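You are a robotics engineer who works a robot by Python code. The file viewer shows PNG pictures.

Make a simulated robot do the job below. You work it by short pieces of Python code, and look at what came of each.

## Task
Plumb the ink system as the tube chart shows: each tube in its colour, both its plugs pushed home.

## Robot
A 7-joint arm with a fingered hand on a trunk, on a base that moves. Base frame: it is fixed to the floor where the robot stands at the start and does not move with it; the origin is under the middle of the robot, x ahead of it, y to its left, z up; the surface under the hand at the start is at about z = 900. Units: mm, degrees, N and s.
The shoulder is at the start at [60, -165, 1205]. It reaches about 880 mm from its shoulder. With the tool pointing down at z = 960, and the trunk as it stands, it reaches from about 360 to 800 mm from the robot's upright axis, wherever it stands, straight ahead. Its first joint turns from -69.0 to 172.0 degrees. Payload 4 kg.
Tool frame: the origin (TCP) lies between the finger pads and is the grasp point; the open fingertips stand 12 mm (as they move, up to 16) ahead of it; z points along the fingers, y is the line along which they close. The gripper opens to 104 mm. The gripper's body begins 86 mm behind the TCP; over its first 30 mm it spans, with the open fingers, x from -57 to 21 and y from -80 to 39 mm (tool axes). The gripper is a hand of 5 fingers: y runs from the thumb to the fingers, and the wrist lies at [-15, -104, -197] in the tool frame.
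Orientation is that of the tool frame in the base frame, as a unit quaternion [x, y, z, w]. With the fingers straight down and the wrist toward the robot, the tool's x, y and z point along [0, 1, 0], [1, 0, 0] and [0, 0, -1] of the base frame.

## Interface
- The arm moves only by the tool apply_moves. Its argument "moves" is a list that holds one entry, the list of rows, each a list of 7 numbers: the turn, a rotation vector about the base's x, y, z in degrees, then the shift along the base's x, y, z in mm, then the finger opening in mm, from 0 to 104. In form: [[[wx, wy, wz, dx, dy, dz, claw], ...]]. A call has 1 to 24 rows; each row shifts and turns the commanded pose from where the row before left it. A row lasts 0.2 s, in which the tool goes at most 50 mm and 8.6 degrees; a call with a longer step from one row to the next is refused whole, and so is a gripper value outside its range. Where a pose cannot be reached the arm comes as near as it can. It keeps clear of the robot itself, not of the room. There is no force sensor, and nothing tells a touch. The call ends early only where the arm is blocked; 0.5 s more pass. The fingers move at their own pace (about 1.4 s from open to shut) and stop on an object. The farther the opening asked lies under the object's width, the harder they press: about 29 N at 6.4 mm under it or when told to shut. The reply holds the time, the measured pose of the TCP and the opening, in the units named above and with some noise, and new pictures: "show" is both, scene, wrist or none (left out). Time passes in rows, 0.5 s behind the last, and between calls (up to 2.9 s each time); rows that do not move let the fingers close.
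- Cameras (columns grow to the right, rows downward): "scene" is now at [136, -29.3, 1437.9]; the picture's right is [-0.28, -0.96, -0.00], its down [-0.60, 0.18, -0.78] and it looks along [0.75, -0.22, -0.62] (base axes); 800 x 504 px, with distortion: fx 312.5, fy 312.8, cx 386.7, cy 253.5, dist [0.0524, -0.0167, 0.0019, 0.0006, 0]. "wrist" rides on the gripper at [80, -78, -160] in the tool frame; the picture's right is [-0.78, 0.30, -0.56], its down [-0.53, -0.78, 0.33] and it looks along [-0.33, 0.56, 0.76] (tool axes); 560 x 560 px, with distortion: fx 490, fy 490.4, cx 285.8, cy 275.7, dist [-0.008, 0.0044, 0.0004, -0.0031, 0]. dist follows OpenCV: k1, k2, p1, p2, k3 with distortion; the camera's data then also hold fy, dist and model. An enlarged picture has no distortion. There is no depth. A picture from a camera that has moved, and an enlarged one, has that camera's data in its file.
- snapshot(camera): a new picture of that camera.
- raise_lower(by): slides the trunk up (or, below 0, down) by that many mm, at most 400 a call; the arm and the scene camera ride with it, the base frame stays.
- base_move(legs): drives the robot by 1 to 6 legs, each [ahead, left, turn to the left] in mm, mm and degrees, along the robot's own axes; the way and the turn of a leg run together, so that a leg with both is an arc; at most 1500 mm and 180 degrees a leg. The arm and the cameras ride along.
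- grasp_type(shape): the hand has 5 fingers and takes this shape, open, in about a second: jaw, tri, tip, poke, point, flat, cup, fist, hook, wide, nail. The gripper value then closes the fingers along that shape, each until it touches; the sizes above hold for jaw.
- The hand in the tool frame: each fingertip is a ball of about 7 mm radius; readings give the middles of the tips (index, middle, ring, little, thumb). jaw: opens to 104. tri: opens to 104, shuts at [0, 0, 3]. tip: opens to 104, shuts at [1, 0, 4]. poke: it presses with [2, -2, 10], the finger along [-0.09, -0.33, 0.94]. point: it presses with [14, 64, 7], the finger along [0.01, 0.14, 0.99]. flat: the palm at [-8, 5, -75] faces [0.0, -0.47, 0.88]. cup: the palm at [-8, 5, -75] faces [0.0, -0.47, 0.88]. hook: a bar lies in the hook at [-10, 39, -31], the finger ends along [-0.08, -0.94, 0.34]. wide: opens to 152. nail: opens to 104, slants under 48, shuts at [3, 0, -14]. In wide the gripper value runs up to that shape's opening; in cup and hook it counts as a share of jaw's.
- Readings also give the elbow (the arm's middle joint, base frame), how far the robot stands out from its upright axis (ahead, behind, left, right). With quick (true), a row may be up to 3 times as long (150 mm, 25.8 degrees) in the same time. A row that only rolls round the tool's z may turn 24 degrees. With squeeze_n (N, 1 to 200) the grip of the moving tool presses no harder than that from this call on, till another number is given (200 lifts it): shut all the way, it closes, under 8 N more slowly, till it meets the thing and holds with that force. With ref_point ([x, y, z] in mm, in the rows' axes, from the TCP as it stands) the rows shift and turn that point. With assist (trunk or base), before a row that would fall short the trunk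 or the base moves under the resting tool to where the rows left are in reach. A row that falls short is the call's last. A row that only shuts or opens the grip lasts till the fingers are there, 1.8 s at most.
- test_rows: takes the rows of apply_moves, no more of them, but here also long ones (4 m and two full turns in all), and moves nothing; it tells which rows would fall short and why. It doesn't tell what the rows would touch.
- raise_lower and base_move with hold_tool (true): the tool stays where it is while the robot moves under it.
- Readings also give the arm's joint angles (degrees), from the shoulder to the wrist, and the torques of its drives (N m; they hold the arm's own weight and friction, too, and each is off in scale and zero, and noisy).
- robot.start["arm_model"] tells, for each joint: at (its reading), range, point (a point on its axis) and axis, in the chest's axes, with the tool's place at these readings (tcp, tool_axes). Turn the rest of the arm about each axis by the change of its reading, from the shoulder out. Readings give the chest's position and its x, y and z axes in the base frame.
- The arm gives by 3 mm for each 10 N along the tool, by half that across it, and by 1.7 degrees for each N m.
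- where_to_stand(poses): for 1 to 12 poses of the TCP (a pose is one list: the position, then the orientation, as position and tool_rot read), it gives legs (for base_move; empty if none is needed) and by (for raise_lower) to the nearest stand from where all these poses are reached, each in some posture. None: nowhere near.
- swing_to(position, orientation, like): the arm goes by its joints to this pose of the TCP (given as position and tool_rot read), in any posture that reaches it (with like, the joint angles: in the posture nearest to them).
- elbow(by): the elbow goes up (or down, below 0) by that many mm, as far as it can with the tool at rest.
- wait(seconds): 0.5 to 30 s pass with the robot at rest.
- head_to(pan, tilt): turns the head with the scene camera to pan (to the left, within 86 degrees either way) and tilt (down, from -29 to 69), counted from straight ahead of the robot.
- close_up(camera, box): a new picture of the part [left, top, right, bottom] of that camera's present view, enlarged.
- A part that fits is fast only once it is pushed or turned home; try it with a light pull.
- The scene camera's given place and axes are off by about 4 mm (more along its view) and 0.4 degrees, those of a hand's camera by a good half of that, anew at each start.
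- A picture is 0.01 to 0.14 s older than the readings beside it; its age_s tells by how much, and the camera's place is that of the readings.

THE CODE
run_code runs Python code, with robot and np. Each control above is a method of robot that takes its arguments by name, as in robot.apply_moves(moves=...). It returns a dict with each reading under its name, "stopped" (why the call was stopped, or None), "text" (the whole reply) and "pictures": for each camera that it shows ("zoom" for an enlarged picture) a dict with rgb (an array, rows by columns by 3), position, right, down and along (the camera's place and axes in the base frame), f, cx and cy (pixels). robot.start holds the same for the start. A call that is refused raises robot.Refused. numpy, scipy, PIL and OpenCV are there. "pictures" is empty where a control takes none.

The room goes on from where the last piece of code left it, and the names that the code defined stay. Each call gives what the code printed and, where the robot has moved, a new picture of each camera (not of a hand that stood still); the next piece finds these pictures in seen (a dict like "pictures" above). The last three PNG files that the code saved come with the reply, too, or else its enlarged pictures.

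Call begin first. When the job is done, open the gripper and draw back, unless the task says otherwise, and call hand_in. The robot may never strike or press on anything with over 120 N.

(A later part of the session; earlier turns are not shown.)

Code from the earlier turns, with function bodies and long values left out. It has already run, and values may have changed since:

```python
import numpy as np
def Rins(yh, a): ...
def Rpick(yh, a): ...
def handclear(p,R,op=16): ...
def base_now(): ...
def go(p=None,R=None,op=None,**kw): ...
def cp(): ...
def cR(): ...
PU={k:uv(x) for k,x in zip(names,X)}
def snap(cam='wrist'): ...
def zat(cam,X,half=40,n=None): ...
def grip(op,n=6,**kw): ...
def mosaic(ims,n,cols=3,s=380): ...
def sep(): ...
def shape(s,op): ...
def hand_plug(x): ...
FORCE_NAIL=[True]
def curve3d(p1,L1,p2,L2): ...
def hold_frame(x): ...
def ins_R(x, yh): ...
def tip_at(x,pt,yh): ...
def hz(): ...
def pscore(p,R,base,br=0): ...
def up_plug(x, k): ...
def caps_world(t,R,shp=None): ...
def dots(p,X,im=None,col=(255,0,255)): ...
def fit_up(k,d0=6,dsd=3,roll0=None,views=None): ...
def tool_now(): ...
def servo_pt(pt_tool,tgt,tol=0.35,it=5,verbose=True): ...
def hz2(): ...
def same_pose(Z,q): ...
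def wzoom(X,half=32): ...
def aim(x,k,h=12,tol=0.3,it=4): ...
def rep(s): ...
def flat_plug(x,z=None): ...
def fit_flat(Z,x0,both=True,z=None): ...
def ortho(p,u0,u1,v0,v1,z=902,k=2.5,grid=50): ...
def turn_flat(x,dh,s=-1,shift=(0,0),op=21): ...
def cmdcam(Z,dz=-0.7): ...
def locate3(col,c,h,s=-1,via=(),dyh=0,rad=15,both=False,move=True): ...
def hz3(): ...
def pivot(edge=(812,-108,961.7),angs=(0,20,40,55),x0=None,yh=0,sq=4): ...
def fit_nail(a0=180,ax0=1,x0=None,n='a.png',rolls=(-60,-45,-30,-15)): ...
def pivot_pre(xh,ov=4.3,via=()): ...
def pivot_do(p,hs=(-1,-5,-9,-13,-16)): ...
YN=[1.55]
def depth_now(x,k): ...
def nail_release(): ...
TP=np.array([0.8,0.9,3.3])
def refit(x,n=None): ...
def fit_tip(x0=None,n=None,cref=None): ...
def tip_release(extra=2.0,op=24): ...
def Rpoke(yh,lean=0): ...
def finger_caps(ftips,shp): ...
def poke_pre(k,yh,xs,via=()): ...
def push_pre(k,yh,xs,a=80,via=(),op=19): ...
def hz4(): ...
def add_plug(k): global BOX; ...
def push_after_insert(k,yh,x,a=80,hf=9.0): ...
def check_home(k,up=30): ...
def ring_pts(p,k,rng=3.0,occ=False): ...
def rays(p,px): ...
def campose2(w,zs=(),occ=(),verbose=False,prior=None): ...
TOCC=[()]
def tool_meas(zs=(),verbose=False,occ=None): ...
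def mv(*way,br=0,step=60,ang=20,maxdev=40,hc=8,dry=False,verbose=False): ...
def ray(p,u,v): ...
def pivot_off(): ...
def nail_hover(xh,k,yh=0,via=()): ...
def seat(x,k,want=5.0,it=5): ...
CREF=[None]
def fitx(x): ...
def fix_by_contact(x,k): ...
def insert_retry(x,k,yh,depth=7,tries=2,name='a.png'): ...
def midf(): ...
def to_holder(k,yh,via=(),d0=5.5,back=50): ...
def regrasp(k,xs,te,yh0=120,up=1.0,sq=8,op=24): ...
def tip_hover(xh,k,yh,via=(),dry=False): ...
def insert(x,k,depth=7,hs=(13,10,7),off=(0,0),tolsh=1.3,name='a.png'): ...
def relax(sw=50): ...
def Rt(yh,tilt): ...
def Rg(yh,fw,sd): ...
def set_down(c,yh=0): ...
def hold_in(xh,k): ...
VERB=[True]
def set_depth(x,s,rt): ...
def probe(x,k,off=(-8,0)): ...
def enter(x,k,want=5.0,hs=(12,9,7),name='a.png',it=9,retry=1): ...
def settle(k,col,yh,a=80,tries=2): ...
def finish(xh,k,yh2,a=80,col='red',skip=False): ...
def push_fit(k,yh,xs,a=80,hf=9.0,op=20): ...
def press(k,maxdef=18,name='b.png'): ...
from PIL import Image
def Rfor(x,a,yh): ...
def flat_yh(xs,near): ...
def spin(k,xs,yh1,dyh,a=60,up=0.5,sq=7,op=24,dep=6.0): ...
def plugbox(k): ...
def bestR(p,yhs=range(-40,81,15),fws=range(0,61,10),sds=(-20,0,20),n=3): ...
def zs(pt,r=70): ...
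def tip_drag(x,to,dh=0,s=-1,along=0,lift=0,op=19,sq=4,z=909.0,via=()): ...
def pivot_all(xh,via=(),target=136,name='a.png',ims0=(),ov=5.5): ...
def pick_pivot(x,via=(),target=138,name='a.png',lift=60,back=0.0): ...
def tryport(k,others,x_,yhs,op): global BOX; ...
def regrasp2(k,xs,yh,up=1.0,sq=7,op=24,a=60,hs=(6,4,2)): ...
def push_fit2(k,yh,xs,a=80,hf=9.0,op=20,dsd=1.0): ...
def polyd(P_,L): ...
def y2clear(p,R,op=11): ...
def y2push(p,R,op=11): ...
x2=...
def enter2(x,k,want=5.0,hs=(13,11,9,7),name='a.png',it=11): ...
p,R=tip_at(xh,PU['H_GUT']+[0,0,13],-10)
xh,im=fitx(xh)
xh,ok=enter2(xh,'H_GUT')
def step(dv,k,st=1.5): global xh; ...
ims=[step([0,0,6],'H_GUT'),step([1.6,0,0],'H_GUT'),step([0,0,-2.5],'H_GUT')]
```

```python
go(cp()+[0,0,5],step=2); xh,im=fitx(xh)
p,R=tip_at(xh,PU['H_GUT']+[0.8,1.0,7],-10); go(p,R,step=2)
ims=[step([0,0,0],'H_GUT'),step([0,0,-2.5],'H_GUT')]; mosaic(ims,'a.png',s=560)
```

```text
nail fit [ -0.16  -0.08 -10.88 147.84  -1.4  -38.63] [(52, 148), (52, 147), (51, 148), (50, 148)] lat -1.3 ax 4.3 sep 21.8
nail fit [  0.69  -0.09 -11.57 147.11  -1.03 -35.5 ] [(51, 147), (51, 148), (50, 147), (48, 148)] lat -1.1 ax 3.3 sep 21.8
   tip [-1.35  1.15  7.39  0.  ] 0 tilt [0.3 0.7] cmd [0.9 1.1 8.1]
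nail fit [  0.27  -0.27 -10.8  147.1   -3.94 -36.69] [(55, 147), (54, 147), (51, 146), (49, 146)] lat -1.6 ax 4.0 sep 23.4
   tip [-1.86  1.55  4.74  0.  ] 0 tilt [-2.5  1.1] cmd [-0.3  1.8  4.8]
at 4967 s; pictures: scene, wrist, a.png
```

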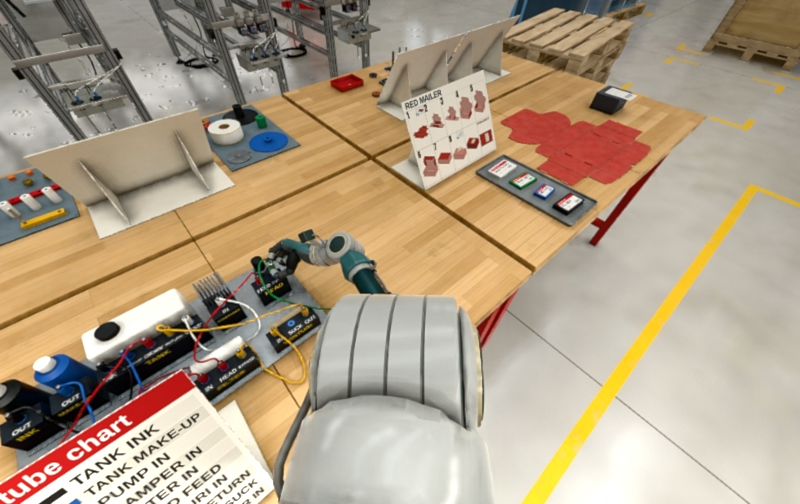

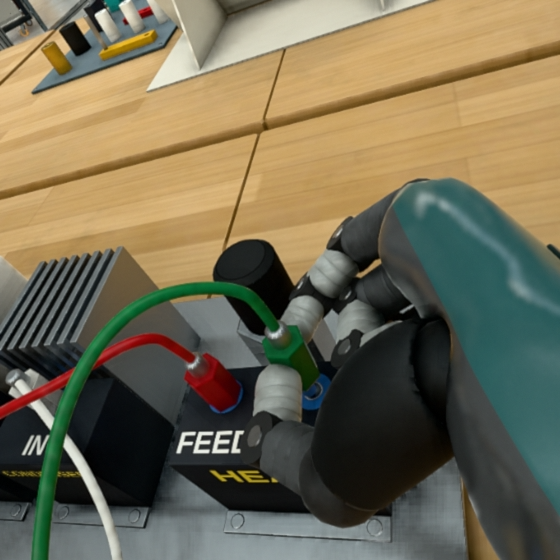

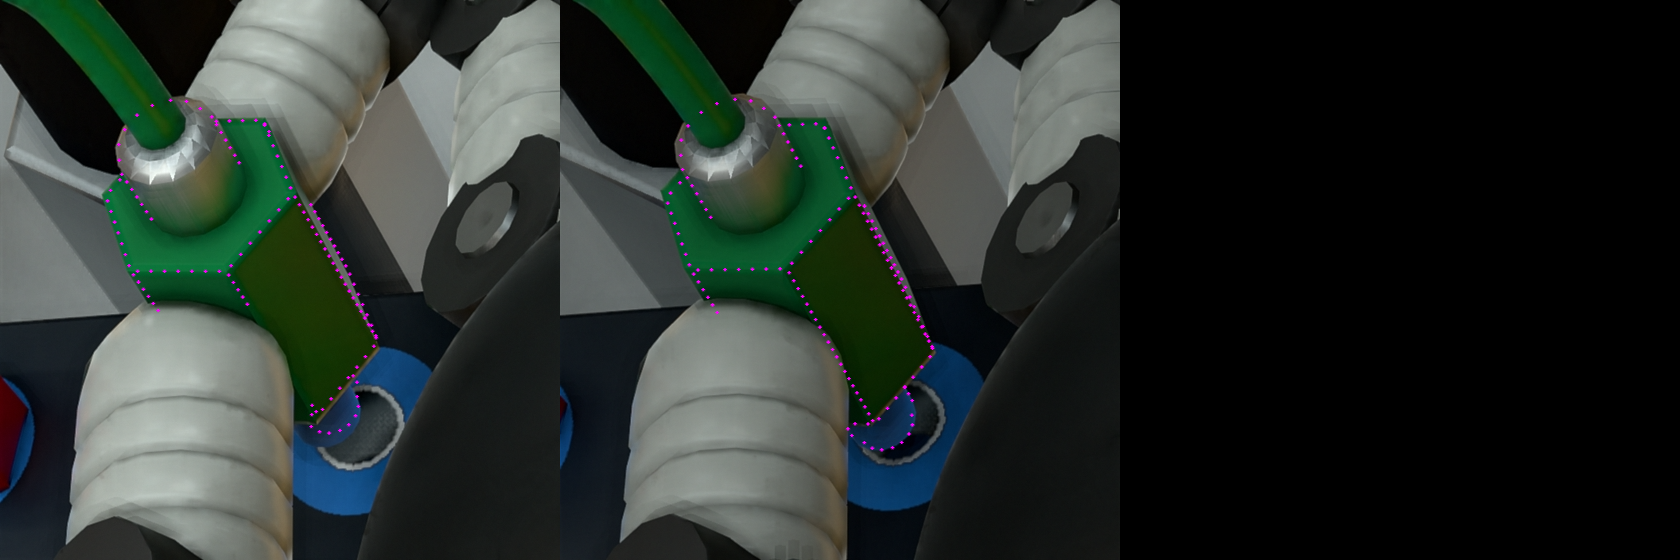

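```python
ims=[step([1.8,-0.6,-0.8],'H_GUT'),step([0,0,-1.5],'H_GUT')]; mosaic(ims,'a.png',s=560)
```

```text
nail fit [  0.15  -0.15 -10.86 147.39  -3.74 -35.05] [(57, 147), (56, 147), (54, 148), (53, 146)] lat -1.5 ax 4.1 sep 23.4
   tip [-0.05  1.66  3.39  0.  ] 0 tilt [-2.4  0.8] cmd [1.7 0.9 4. ]
nail fit [  0.2   -0.24 -11.05 147.32  -3.63 -33.19] [(58, 147), (57, 147), (56, 148), (50, 146)] lat -1.3 ax 4.0 sep 23.4
   tip [0.62 0.79 1.73 0.  ] 0 tilt [-2.2  0.9] cmd [1.6 0.8 2.6]
at 4968 s; pictures: scene, wrist, a.png
```

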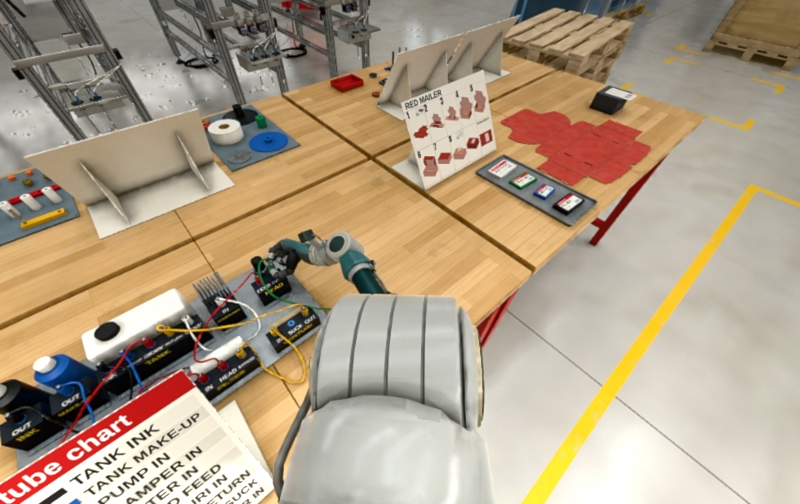

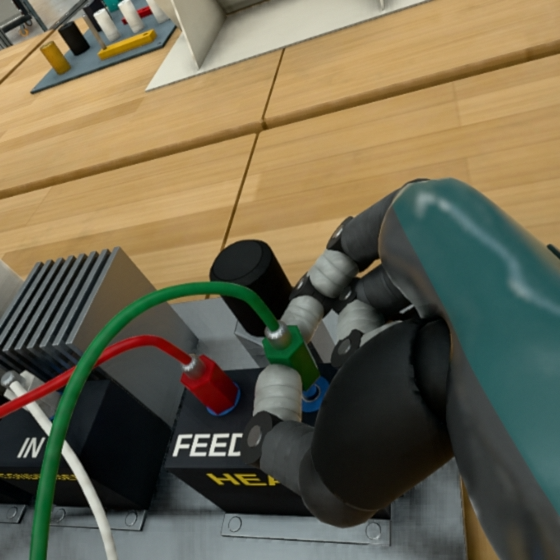

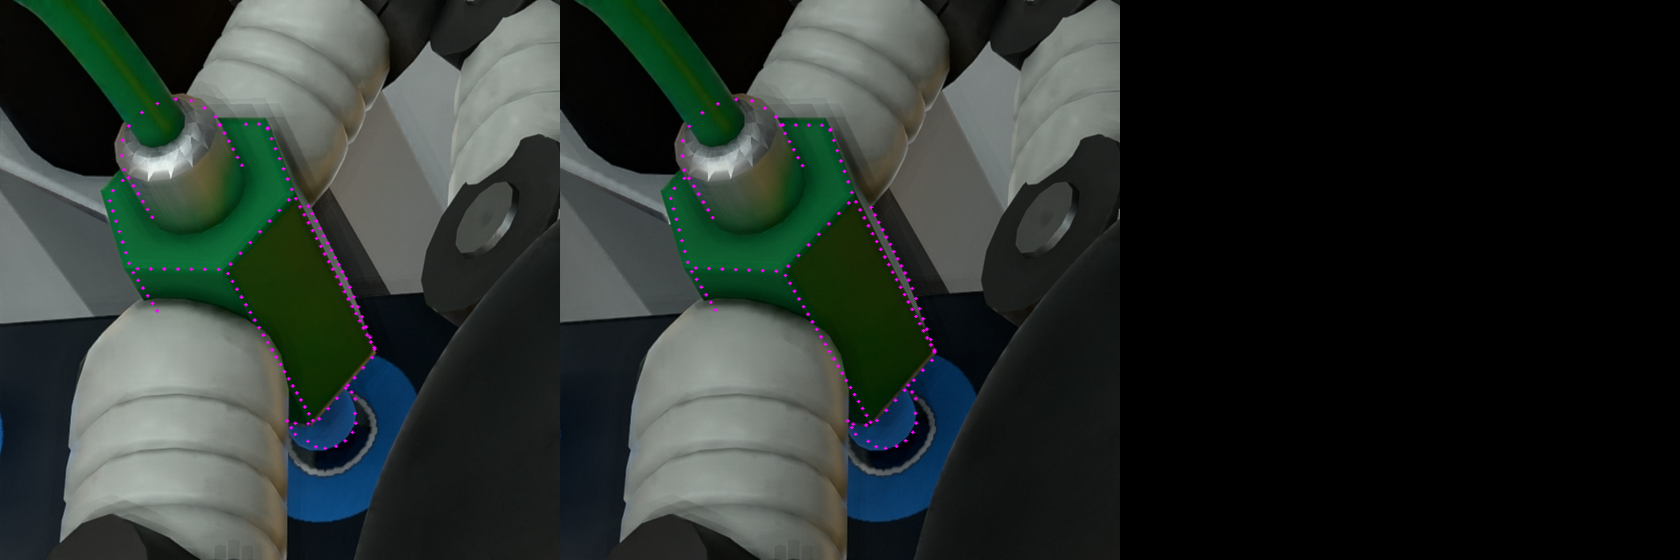

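```python
ims=[step([0,0,-1.8],'H_GUT') for i in range(3)]; mosaic(ims,'a.png',s=500)
```

```text
nail fit [  0.23  -0.17 -10.91 146.86  -3.4  -33.49] [(58, 147), (58, 147), (55, 148), (54, 148)] lat -1.4 ax 4.0 sep 23.4
   tip [-0.19  1.6   0.6   0.  ] 0 tilt [-2.   1.4] cmd [1.8 1.1 0.8]
nail fit [  0.28  -0.13 -11.08 146.6   -3.14 -32.53] [(58, 147), (58, 146), (57, 147), (56, 146)] lat -1.3 ax 3.9 sep 23.4
   tip [-0.49 -0.94 -0.89  0.7 ] 3 tilt [-1.6  1.5] cmd [ 2.   1.1 -0.9]
nail fit [  0.4   -0.15 -10.83 145.86  -3.24 -34.  ] [(57, 146), (55, 145), (55, 145), (54, 146)] lat -1.5 ax 3.9 sep 23.4
   tip [ 0.71  0.9  -1.19  0.  ] 0 tilt [-1.6  2.3] cmd [ 2.   1.6 -2.7]
at 4970 s; pictures: scene, wrist, a.png
```

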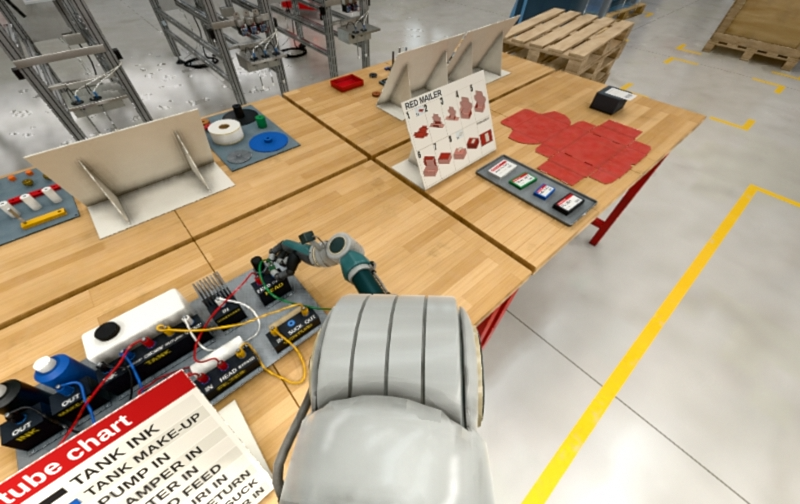

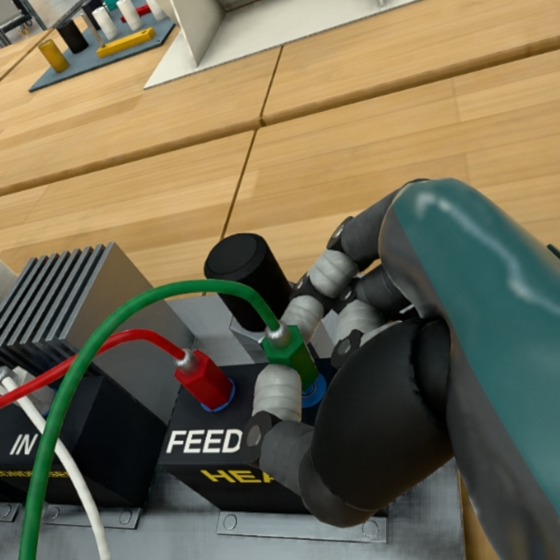

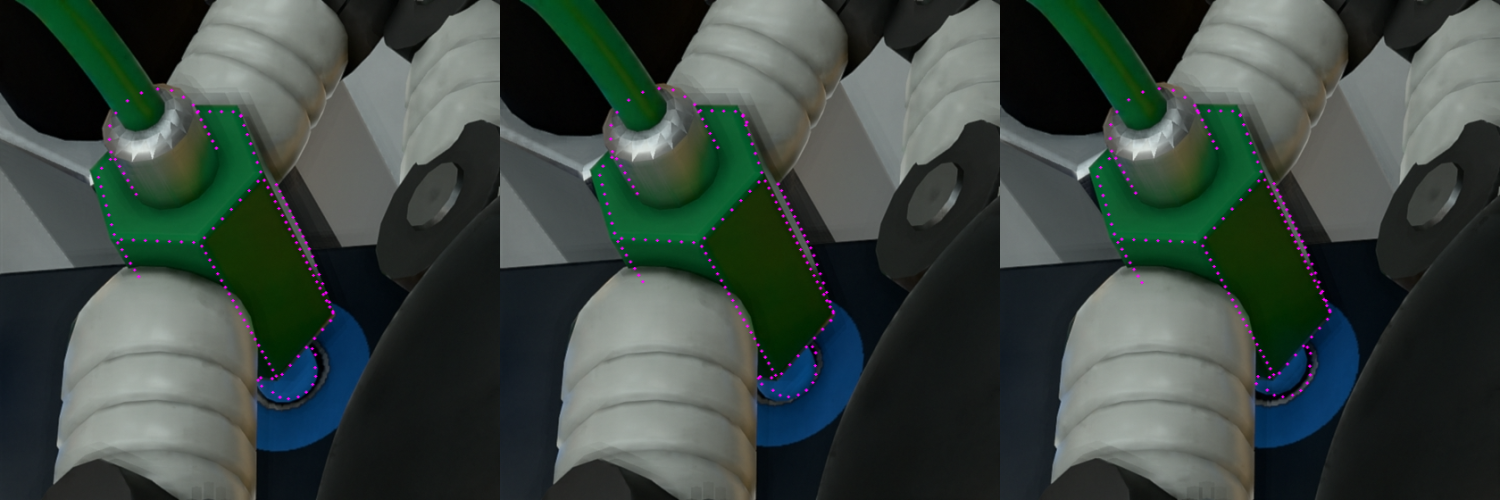

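```python
ims=[step([-0.4,0.5,-1.5],'H_GUT'),step([-0.3,0.3,-1.5],'H_GUT'),step([0,0,-1.5],'H_GUT')]; mosaic(ims,'a.png',s=500)
```

```text
nail fit [  0.92   0.   -11.18 146.37  -1.84 -33.31] [(55, 146), (53, 147), (52, 145), (51, 145)] lat -1.6 ax 3.3 sep 23.4
   tip [ 2.15  0.84 -2.35  0.  ] 0 tilt [-0.2  1.5] cmd [ 2.2  1.8 -3.6]
nail fit [  1.4   -0.03 -11.45 146.87  -1.4  -34.05] [(55, 147), (55, 147), (55, 147), (53, 148)] lat -1.6 ax 2.7 sep 23.4
   tip [ 1.31  0.22 -4.33  0.8 ] 3 tilt [0.1 1. ] cmd [ 2.   1.9 -4.6]
nail fit [  2.03   0.08 -11.8  146.67  -0.31 -34.76] [(47, 147), (46, 146), (46, 147), (45, 148)] lat -1.7 ax 2.0 sep 22.7
   tip [ 2.38  2.53 -4.18  0.  ] 0 tilt [1.2 0.9] cmd [ 2.6  1.9 -5.3]
at 4972 s; pictures: scene, wrist, a.png
```

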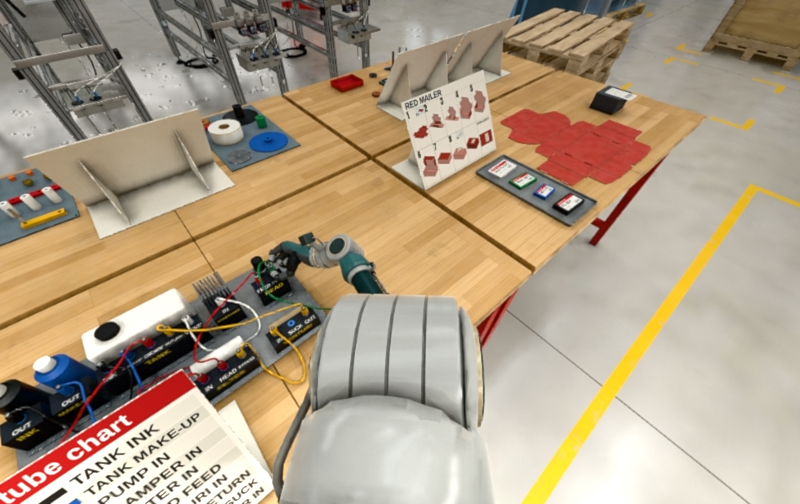

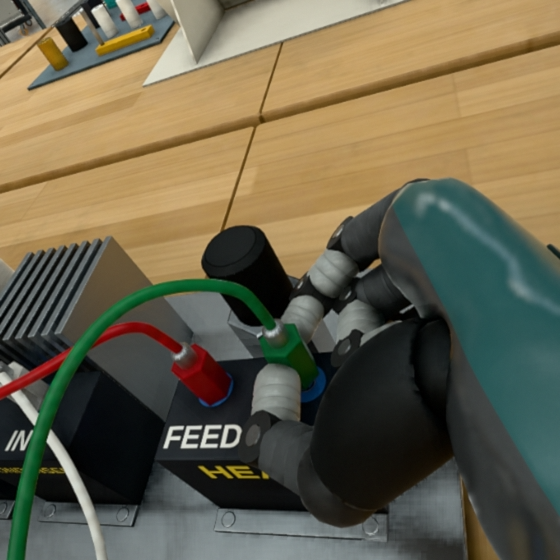

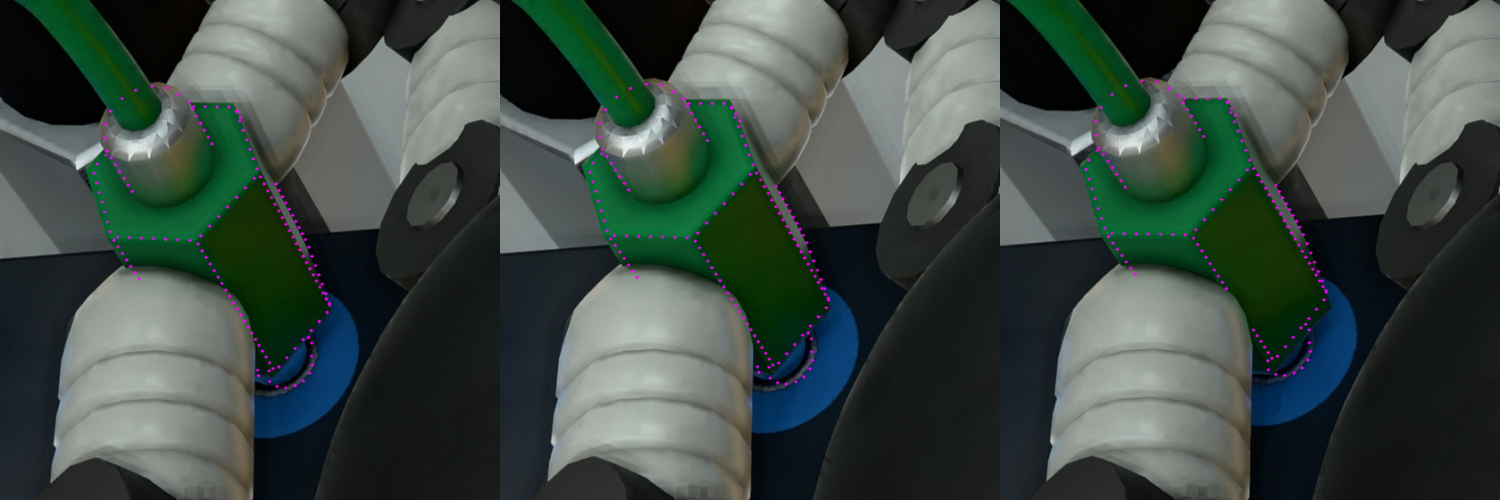

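```python
step([0,0,-1.2],'H_GUT')
go(cp()+[0,0,1.5]); grip(17,5); grip(24,4); go(cp()+[-3,-22,3],step=4); ims=[snap()['rgb']]; go(cp()+[-3,-22,6],step=8); go(cp()+[0,-15,55],step=15); ims.append(snap()['rgb'])
mosaic(ims,'a.png',s=500); Image.fromarray(zs([740,-110,950],130)).save('b.png')
```

```text
nail fit [  2.38   0.04 -12.18 147.43   0.23 -35.23] [(51, 147), (51, 147), (49, 146), (46, 148)] lat -1.6 ax 1.5 sep 22.8
   tip [ 1.07  0.04 -3.84  0.87] 3 tilt [1.6 0.2] cmd [ 2.7  1.5 -6. ]
at 4979 s; pictures: scene, wrist, a.png, b.png
```

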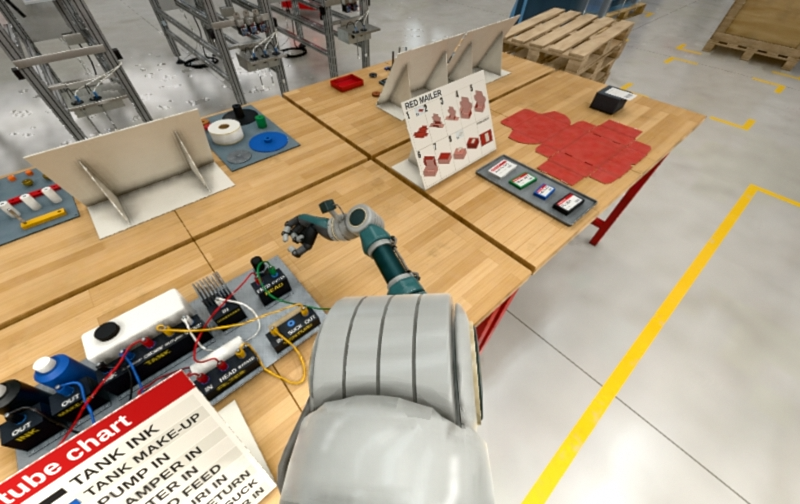

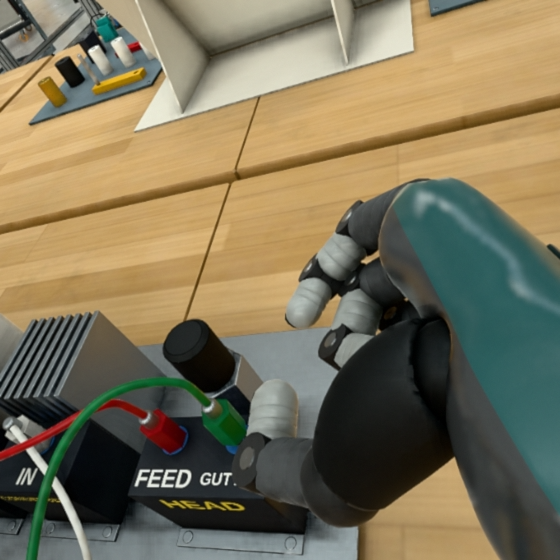

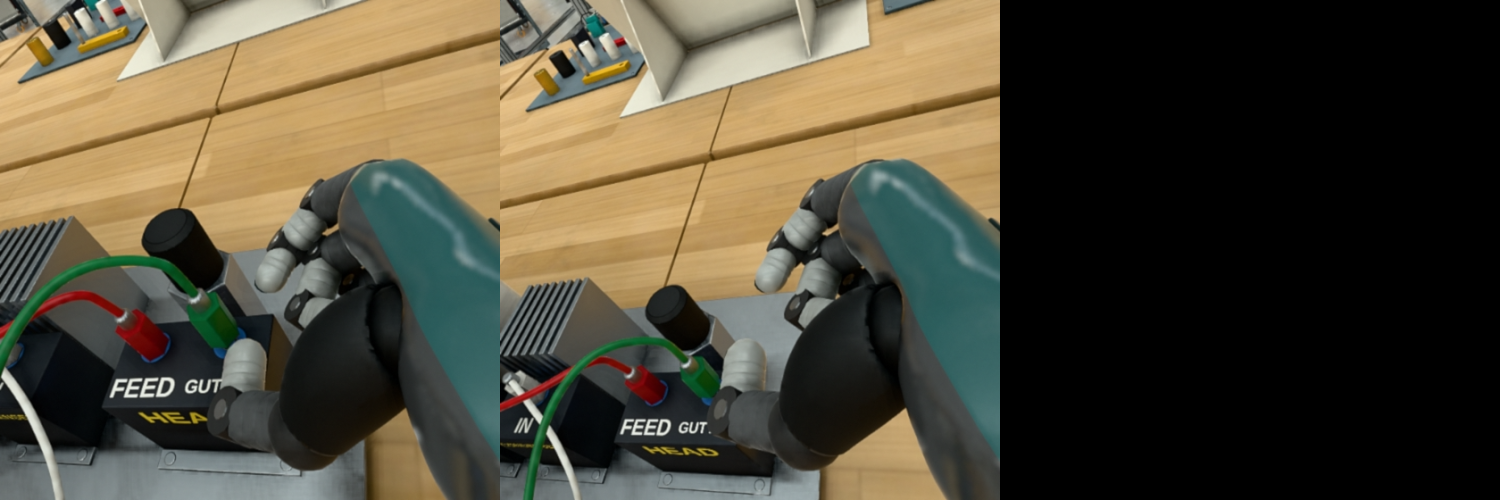

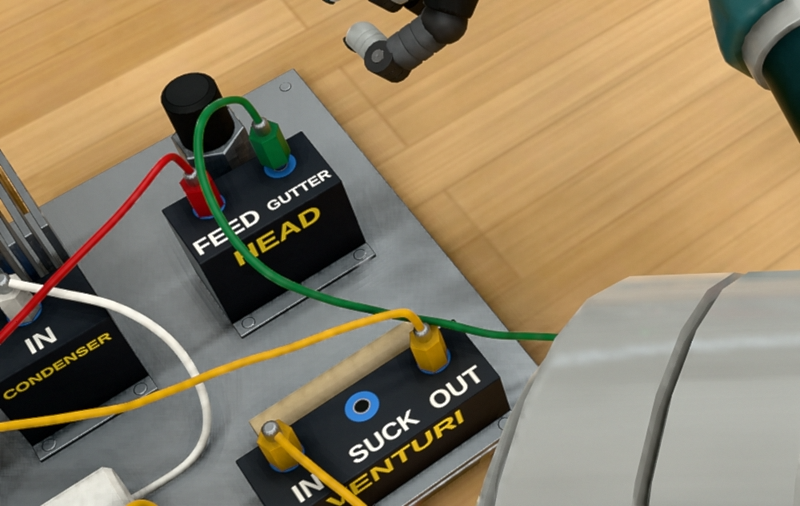

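```python
shape('tip',24); FORCE_NAIL[0]=False; CREF[0]=None
for yh in (-25,-15,-10,0,10,50,80,95,110):
    s='%4d '%yh
    for a in (60,70,80):
        R=Rins(yh,a); p=PU['H_GUT']+[0,0,18]-R@TP; hc=handclear(p,R,22); s+=' | a%d %3d %5.1f(%d)'%(a,pscore(p,R,base_now()),hc.min(),hc.argmin())
    print(s)
mv(([800,-150,1075.],Rpick(20,0)),([790,-120,1085.],Rins(75,65)))
W_=snap(); S_=zat('scene',[780,-80,980],90); Image.fromarray(S_['rgb']).save('b.png')
```

```text
-25  | a60  26  -3.5(2) | a70  29   2.1(2) | a80  29   7.4(1)
 -15  | a60  29  -4.3(2) | a70  29  -1.0(2) | a80  29   3.1(1)
 -10  | a60  29  -4.3(2) | a70  29  -1.1(2) | a80  29   0.9(1)
   0  | a60  29  -7.0(1) | a70  29  -5.4(1) | a80  29  -3.6(1)
  10  | a60  29  -7.5(1) | a70  29  -7.5(1) | a80  29  -7.5(1)
  50  | a60  29   0.8(1) | a70  29  -0.5(1) | a80  29  -1.8(1)
  80  | a60  29   0.9(1) | a70  29   1.9(1) | a80  29   2.7(1)
  95  | a60  29   2.7(1) | a70  29   2.9(1) | a80  29   3.3(1)
 110  | a60  29   7.9(1) | a70  29   7.1(1) | a80  29   6.3(1)
plan n 8 cost 30 dev 1 clear 61 minjm 39 qend [-27.  41.  49. 104.  69. -69. -65.]
at 4991 s; pictures: scene, wrist, b.png
```

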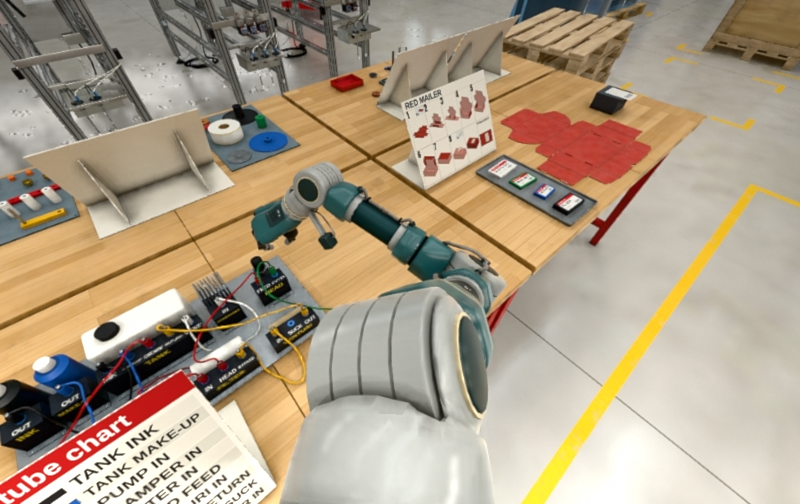

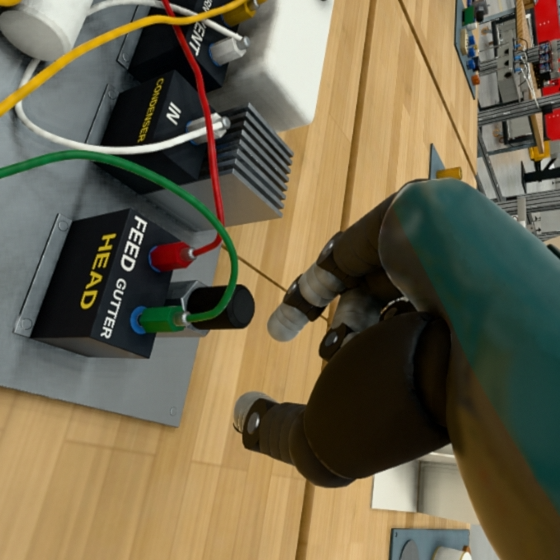

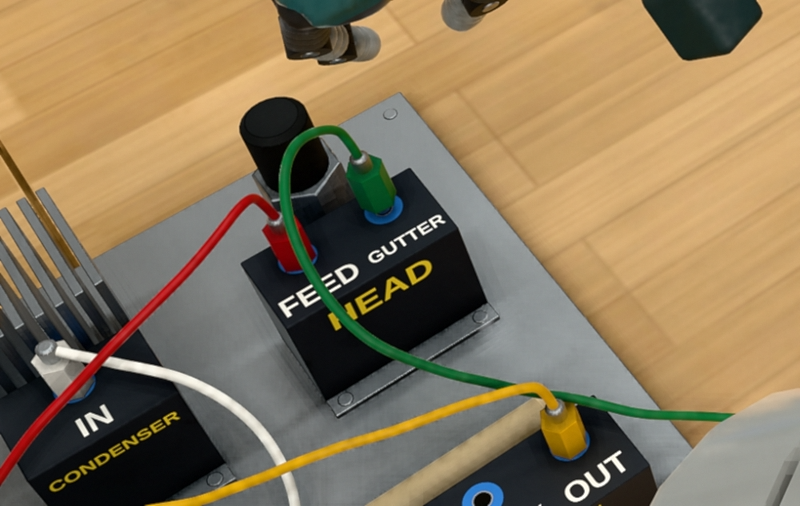

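```python
Gw=[(188,318),(215,312),(233,280),(230,248),(200,208),(150,176),(100,158),(60,155),(20,167)]
Gs=[(358,152),(345,135),(322,130),(295,148),(285,190),(300,250),(335,310),(400,355),(480,380)]
G3=curve3d(W_,Gw,S_,Gs); print(G3.round()); print(np.degrees(np.arctan2(G3[:,1]-PU['H_GUT'][1],G3[:,0]-PU['H_GUT'][0])).round())
xs,te,im=fit_up('H_GUT',d0=5.5); Image.fromarray(im).save('a.png'); print(flat_yh(xs,110))
```

```text
[[ 884.  -64.  931.    0.]
 [ 824.  -85. 1013.    0.]
 [ 807.  -75. 1037.    0.]
 [ 799.  -61. 1037.    0.]
 [ 778.  -49. 1032.    0.]
 [ 753.  -45. 1022.    0.]
 [ 732.  -48. 1014.    0.]
 [ 719.  -53. 1006.    0.]
 [ 711.  -63.  996.    0.]]
[ 20.  36. 134. 127. 137. 147. 155. 161. 167.]
standing H_GUT [-0.04  0.03  4.6  -1.05 -0.19 33.62] [74, 74, 72, 71] rings 0.9 tool err [-1.28 -0.68  0.41]
116.38413573209687
at 4991 s; pictures: a.png
```

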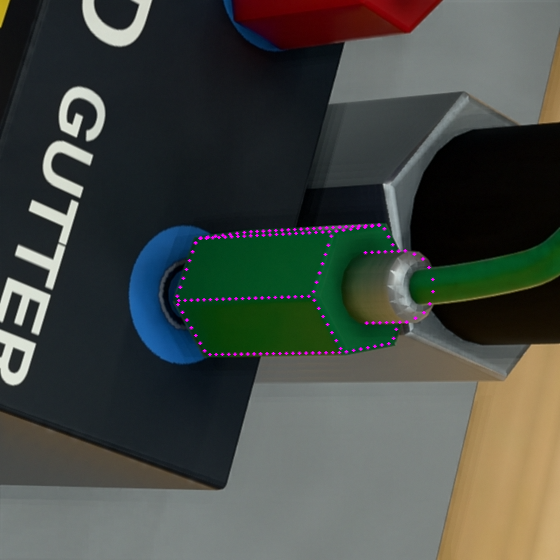

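```python
k='H_GUT'; c0=PU[k]+[0,0,18.5]; R1=Rins(80,60); ims=[]; grip(22,3)
go(c0+[3,-2,80]-R1@TP,R1,step=10); go(c0+[3,-2,50]-R1@TP,R1,step=6); ims.append(snap()['rgb'])
go(c0+[3,-2,28]-R1@TP,R1,step=4); ims.append(snap()['rgb'])
R2=Rins(92,60); go(c0+[2,-1,15]-R2@TP,R2,step=4); ims.append(snap()['rgb'])
R2=Rins(110,60); go(c0+[1,0,9]-R2@TP,R2,step=4); ims.append(snap()['rgb']); mosaic(ims,'a.png',s=450)
xs,te,im=fit_up(k,d0=5.2); Image.fromarray(im).save('b.png'); print(flat_yh(xs,116))
```

```text
standing H_GUT [  0.3    0.47   6.7  -10.72   1.08  26.46] [57, 57, 45, 41] rings 1.5 tool err [ 0.24 -0.02 -1.54]
123.53693256377332
at 4999 s; pictures: scene, wrist, a.png, b.png
```

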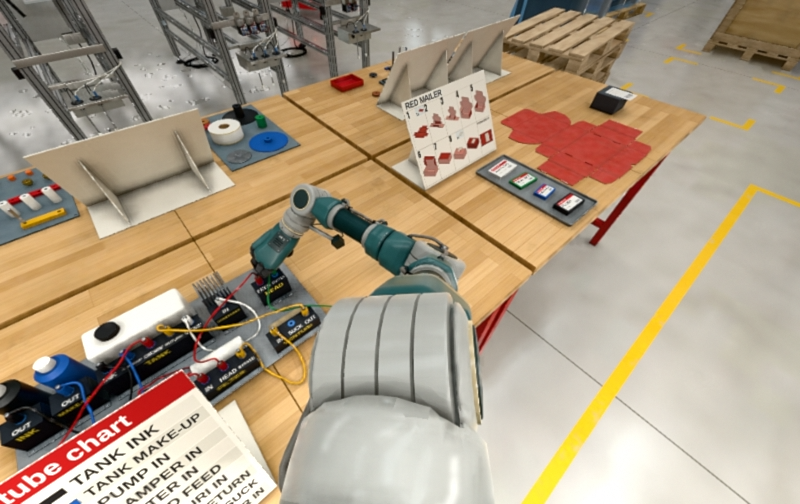

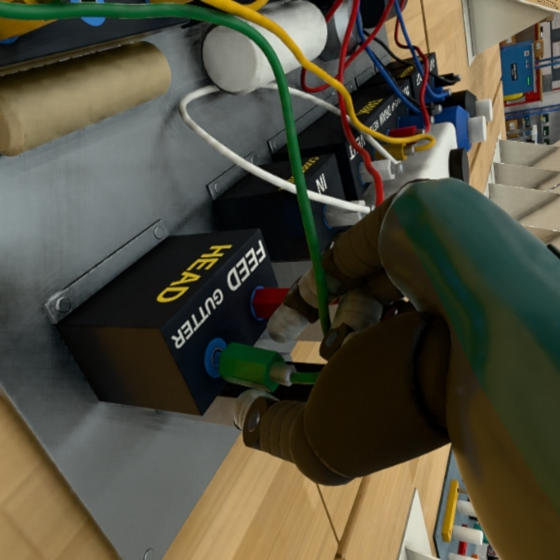

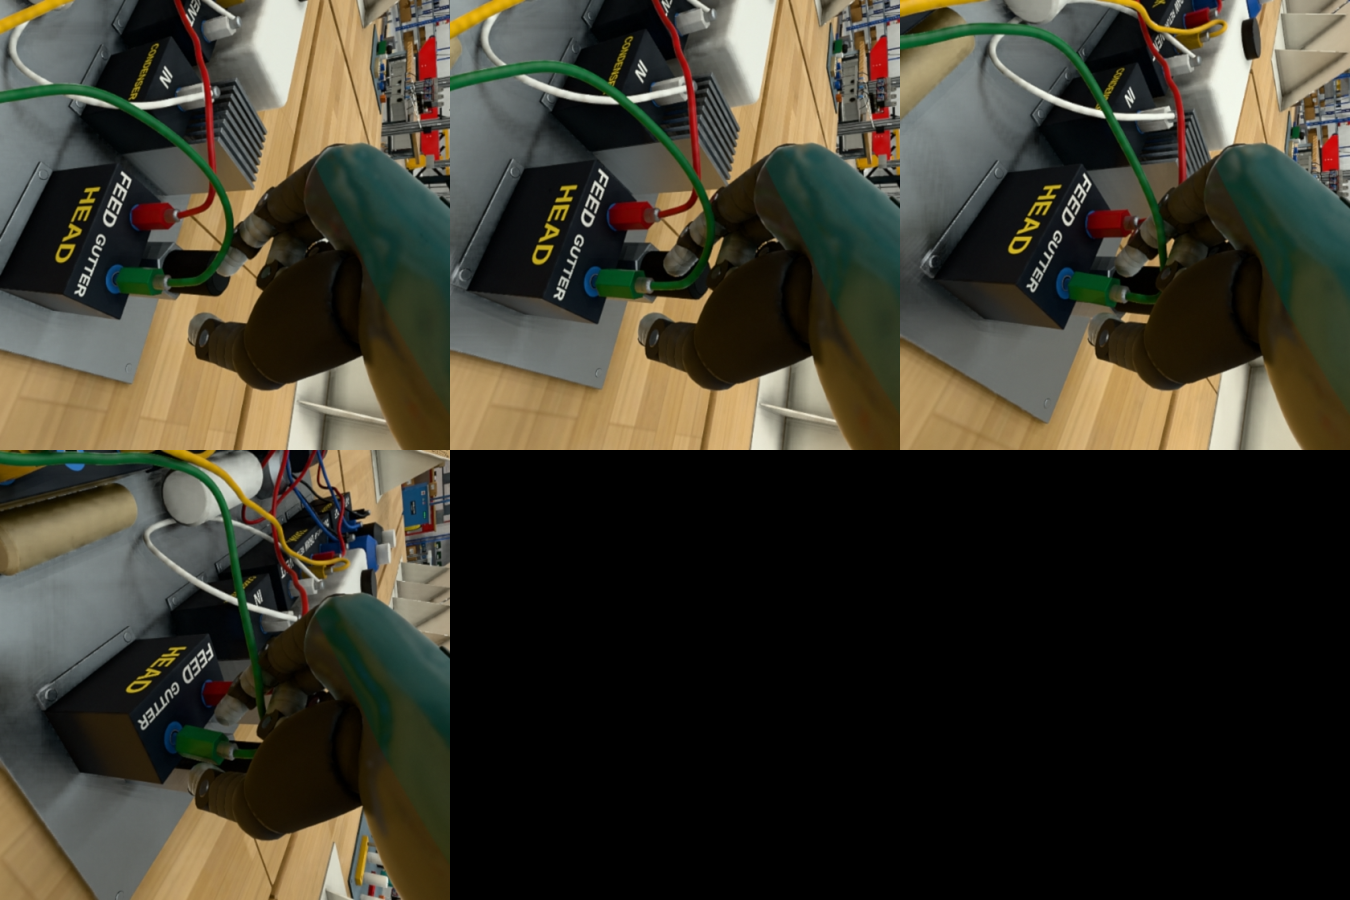

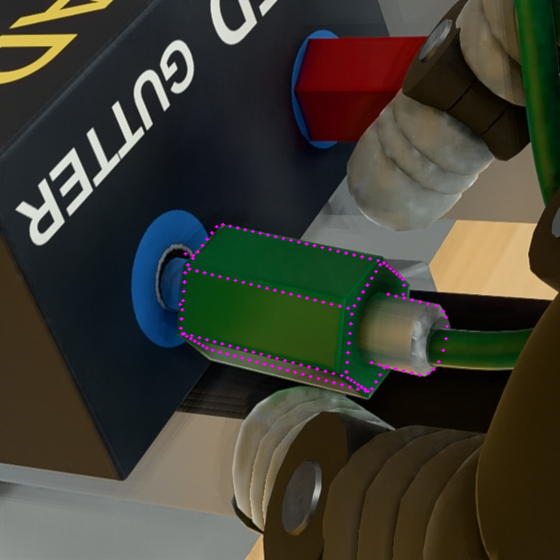

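```python
yh=121; R=Rins(yh,60); TOCC[0]=(k,); B=[]; c,d,n_=up_plug(xs,k); c=c-d*1.5; c[:2]=0.8*c[:2]+0.2*PU[k][:2]
for h in (6,4,2):
    go(c+[0,0,h]-R@TP-(np.mean(B,0) if B else 0),R,step=4); t,Rm,n,q=tool_meas()
    if n>=0.7: B.append(t+Rm@TP-(cp()+R@TP))
b=np.mean(B,0); go(c-R@TP-b,R,step=4); print(b,len(B))
xs,te,im=fit_up(k,d0=5.8,dsd=1,roll0=xs[5]); Image.fromarray(im).save('a.png'); c2,d2,_=up_plug(xs,k); t,Rm,n,q=tool_meas(); print('plug-pinch',c2-(t+Rm@TP),'plug off',c2-PU[k],flat_yh(xs,120))
```

```text
[ 1.19  0.09 -1.58] 3
standing H_GUT [ 0.35 -0.27  5.92 -6.68  5.43 28.8 ] [82, 81, 80, 77] rings 1.9 tool err [ 1.38  0.27 -2.45]
plug-pinch [-0.74 -2.01  0.04] plug off [ 2.29 -1.85 16.64] 121.20003972169997
at 5003 s; pictures: scene, wrist, a.png
```

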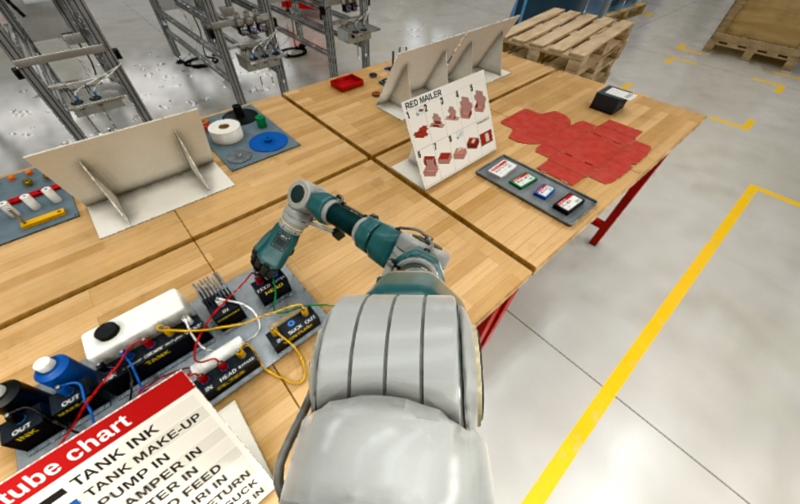

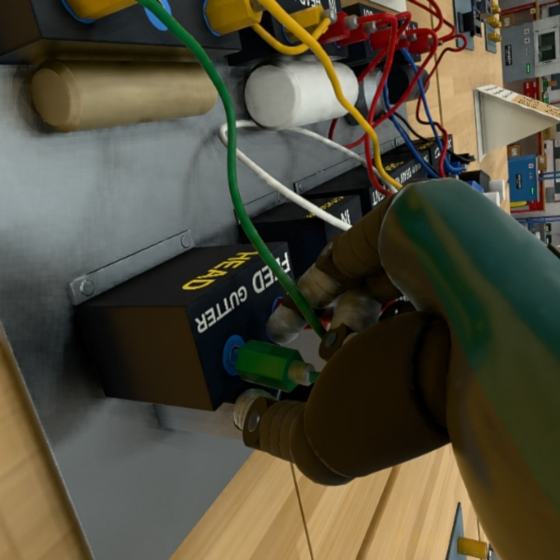

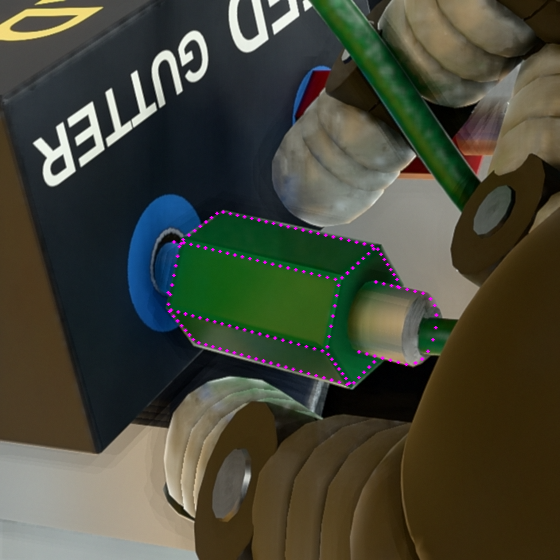

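```python
go(cp()+[-2.2,-0.1,1.0],step=2); grip(17,4); grip(0,8,squeeze_n=5); grip(0,4,squeeze_n=9); print(sep())
CREF[0]=None; ims=[]; xh,im=fit_tip(); ims.append(im)
for i in range(5):
    t,Rm,n,q=tool_meas(); tip,d=hold_frame(xh); e=t+Rm@tip-PU[k]; dw=Rm@d; print('   ',e,np.degrees(dw[:2]),n)
    lat=np.clip(dw[:2]*14,-1,1) if e[2]<-1.5 else np.zeros(2)
    go(cp()+[*lat,2.5],step=1.3); xh,im=fit_tip(x0=xh); ims.append(im)
    if hand_plug(xh)[0]@hand_plug(xh)[1]>8: print('slip'); break
mosaic(ims,'a.png',s=330); print(xh)
```

```text
23.299999999999997
tip fit [ 0.13 -0.16  3.1  58.08  0.98 27.85] [(69, 58), (69, 58), (69, 58), (41, 67), (41, 58)] ax -0.5 sep 23.3
    [-0.4  -0.75 -4.17] [-2.3   0.11] 2.1
tip fit [ 0.41 -0.14  3.69 58.41  1.1  28.9 ] [(69, 58), (67, 59), (65, 56)] ax 0.1 sep 23.3
    [-0.2  -0.46 -4.28] [-2.19  0.32] 2.1
tip fit [ 0.19 -0.08  3.22 56.73 -0.45 32.33] [(77, 57), (77, 57), (72, 54)] ax -0.4 sep 23.2
    [-1.24 -1.72  0.5 ] [-2.7  -1.71] 2.5
tip fit [-0.04 -0.09  3.08 57.12 -1.24 32.16] [(73, 57), (72, 57), (72, 53)] ax -0.6 sep 23.2
    [-1.48 -1.66  3.36] [-1.97 -2.22] 2.5
tip fit [ 0.05 -0.12  2.94 55.49 -2.08 25.37] [(75, 55), (74, 56), (74, 55)] ax -0.7 sep 23.2
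    [-1.57 -2.94  6.03] [-2.91 -3.78] 2.5
tip fit [ 0.03 -0.12  2.96 55.05 -2.11 25.28] [(77, 55), (76, 53), (75, 55)] ax -0.7 sep 23.2
[ 0.03 -0.12  2.96 55.05 -2.11 25.28]
at 5024 s; pictures: scene, wrist, a.png
```

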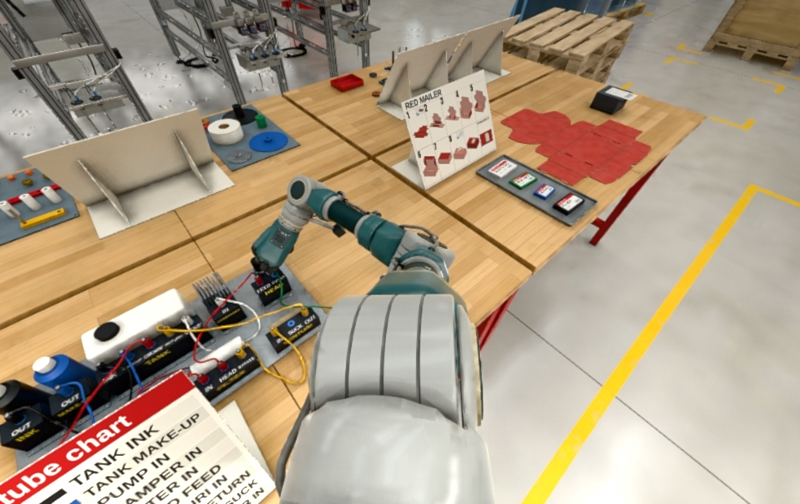

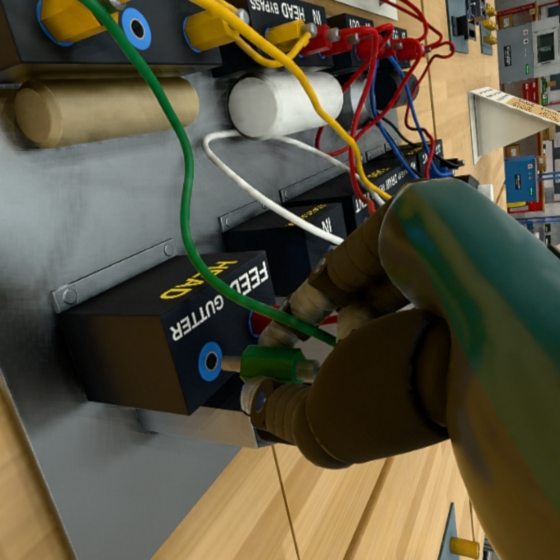

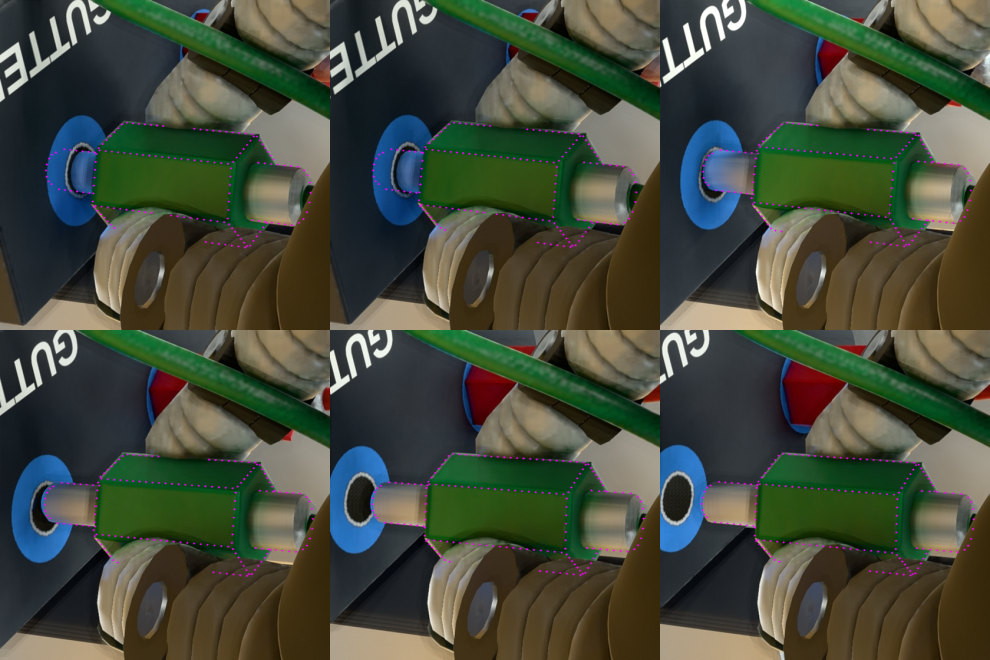

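```python
go(cp()+[-4,0,40],step=10); TOCC[0]=()
for yh in (15,22,30,38,45,60,75):
    p,R=tip_at(xh,PU['V_SUCK']+[0,0,-5],yh); hc=handclear(p,R,10); hc2=handclear(p+[0,0,3],R,18); print(yh,round(pscore(p,R,base_now())),hc.min().round(1),hc.argmin(),hc2.min().round(1),hc2.argmin(),'push',round(max(-9,y2push(p,R,10))),'cam',hc[19:].round())
VERB[0]=True
mv(([780,-130,1085.],ins_R(xh,112)),([670,-160,1080.],ins_R(xh,85)),([630,-100,1050.],ins_R(xh,55)))
xh,im=fitx(xh); Image.fromarray(im).save('a.png'); Image.fromarray(zs([660,-100,950],150)).save('b.png')
```

```text
15 27 9.2 19 9.2 19 push 10 cam [ 9. 37.]
22 25 9.4 2 13.3 4 push -7 cam [26. 53.]
30 24 6.3 2 10.4 1 push -9 cam [46. 73.]
38 23 4.4 2 7.5 1 push -9 cam [69. 95.]
45 23 4.1 2 5.3 1 push -9 cam [ 90. 115.]
60 25 4.5 2 3.2 1 push -9 cam [115. 149.]
75 27 4.8 1 3.0 1 push -9 cam [115. 149.]
plan n 6 cost 140 dev 7 clear 42 minjm 5 qend [-44.   8.  42. 139.  29. -52. -42.]
tip fit [-0.05 -0.05  3.18 51.34 -3.76 23.49] [(67, 51), (66, 54), (60, 53)] ax -0.6 sep 23.2
at 5040 s; pictures: scene, wrist, a.png, b.png
```

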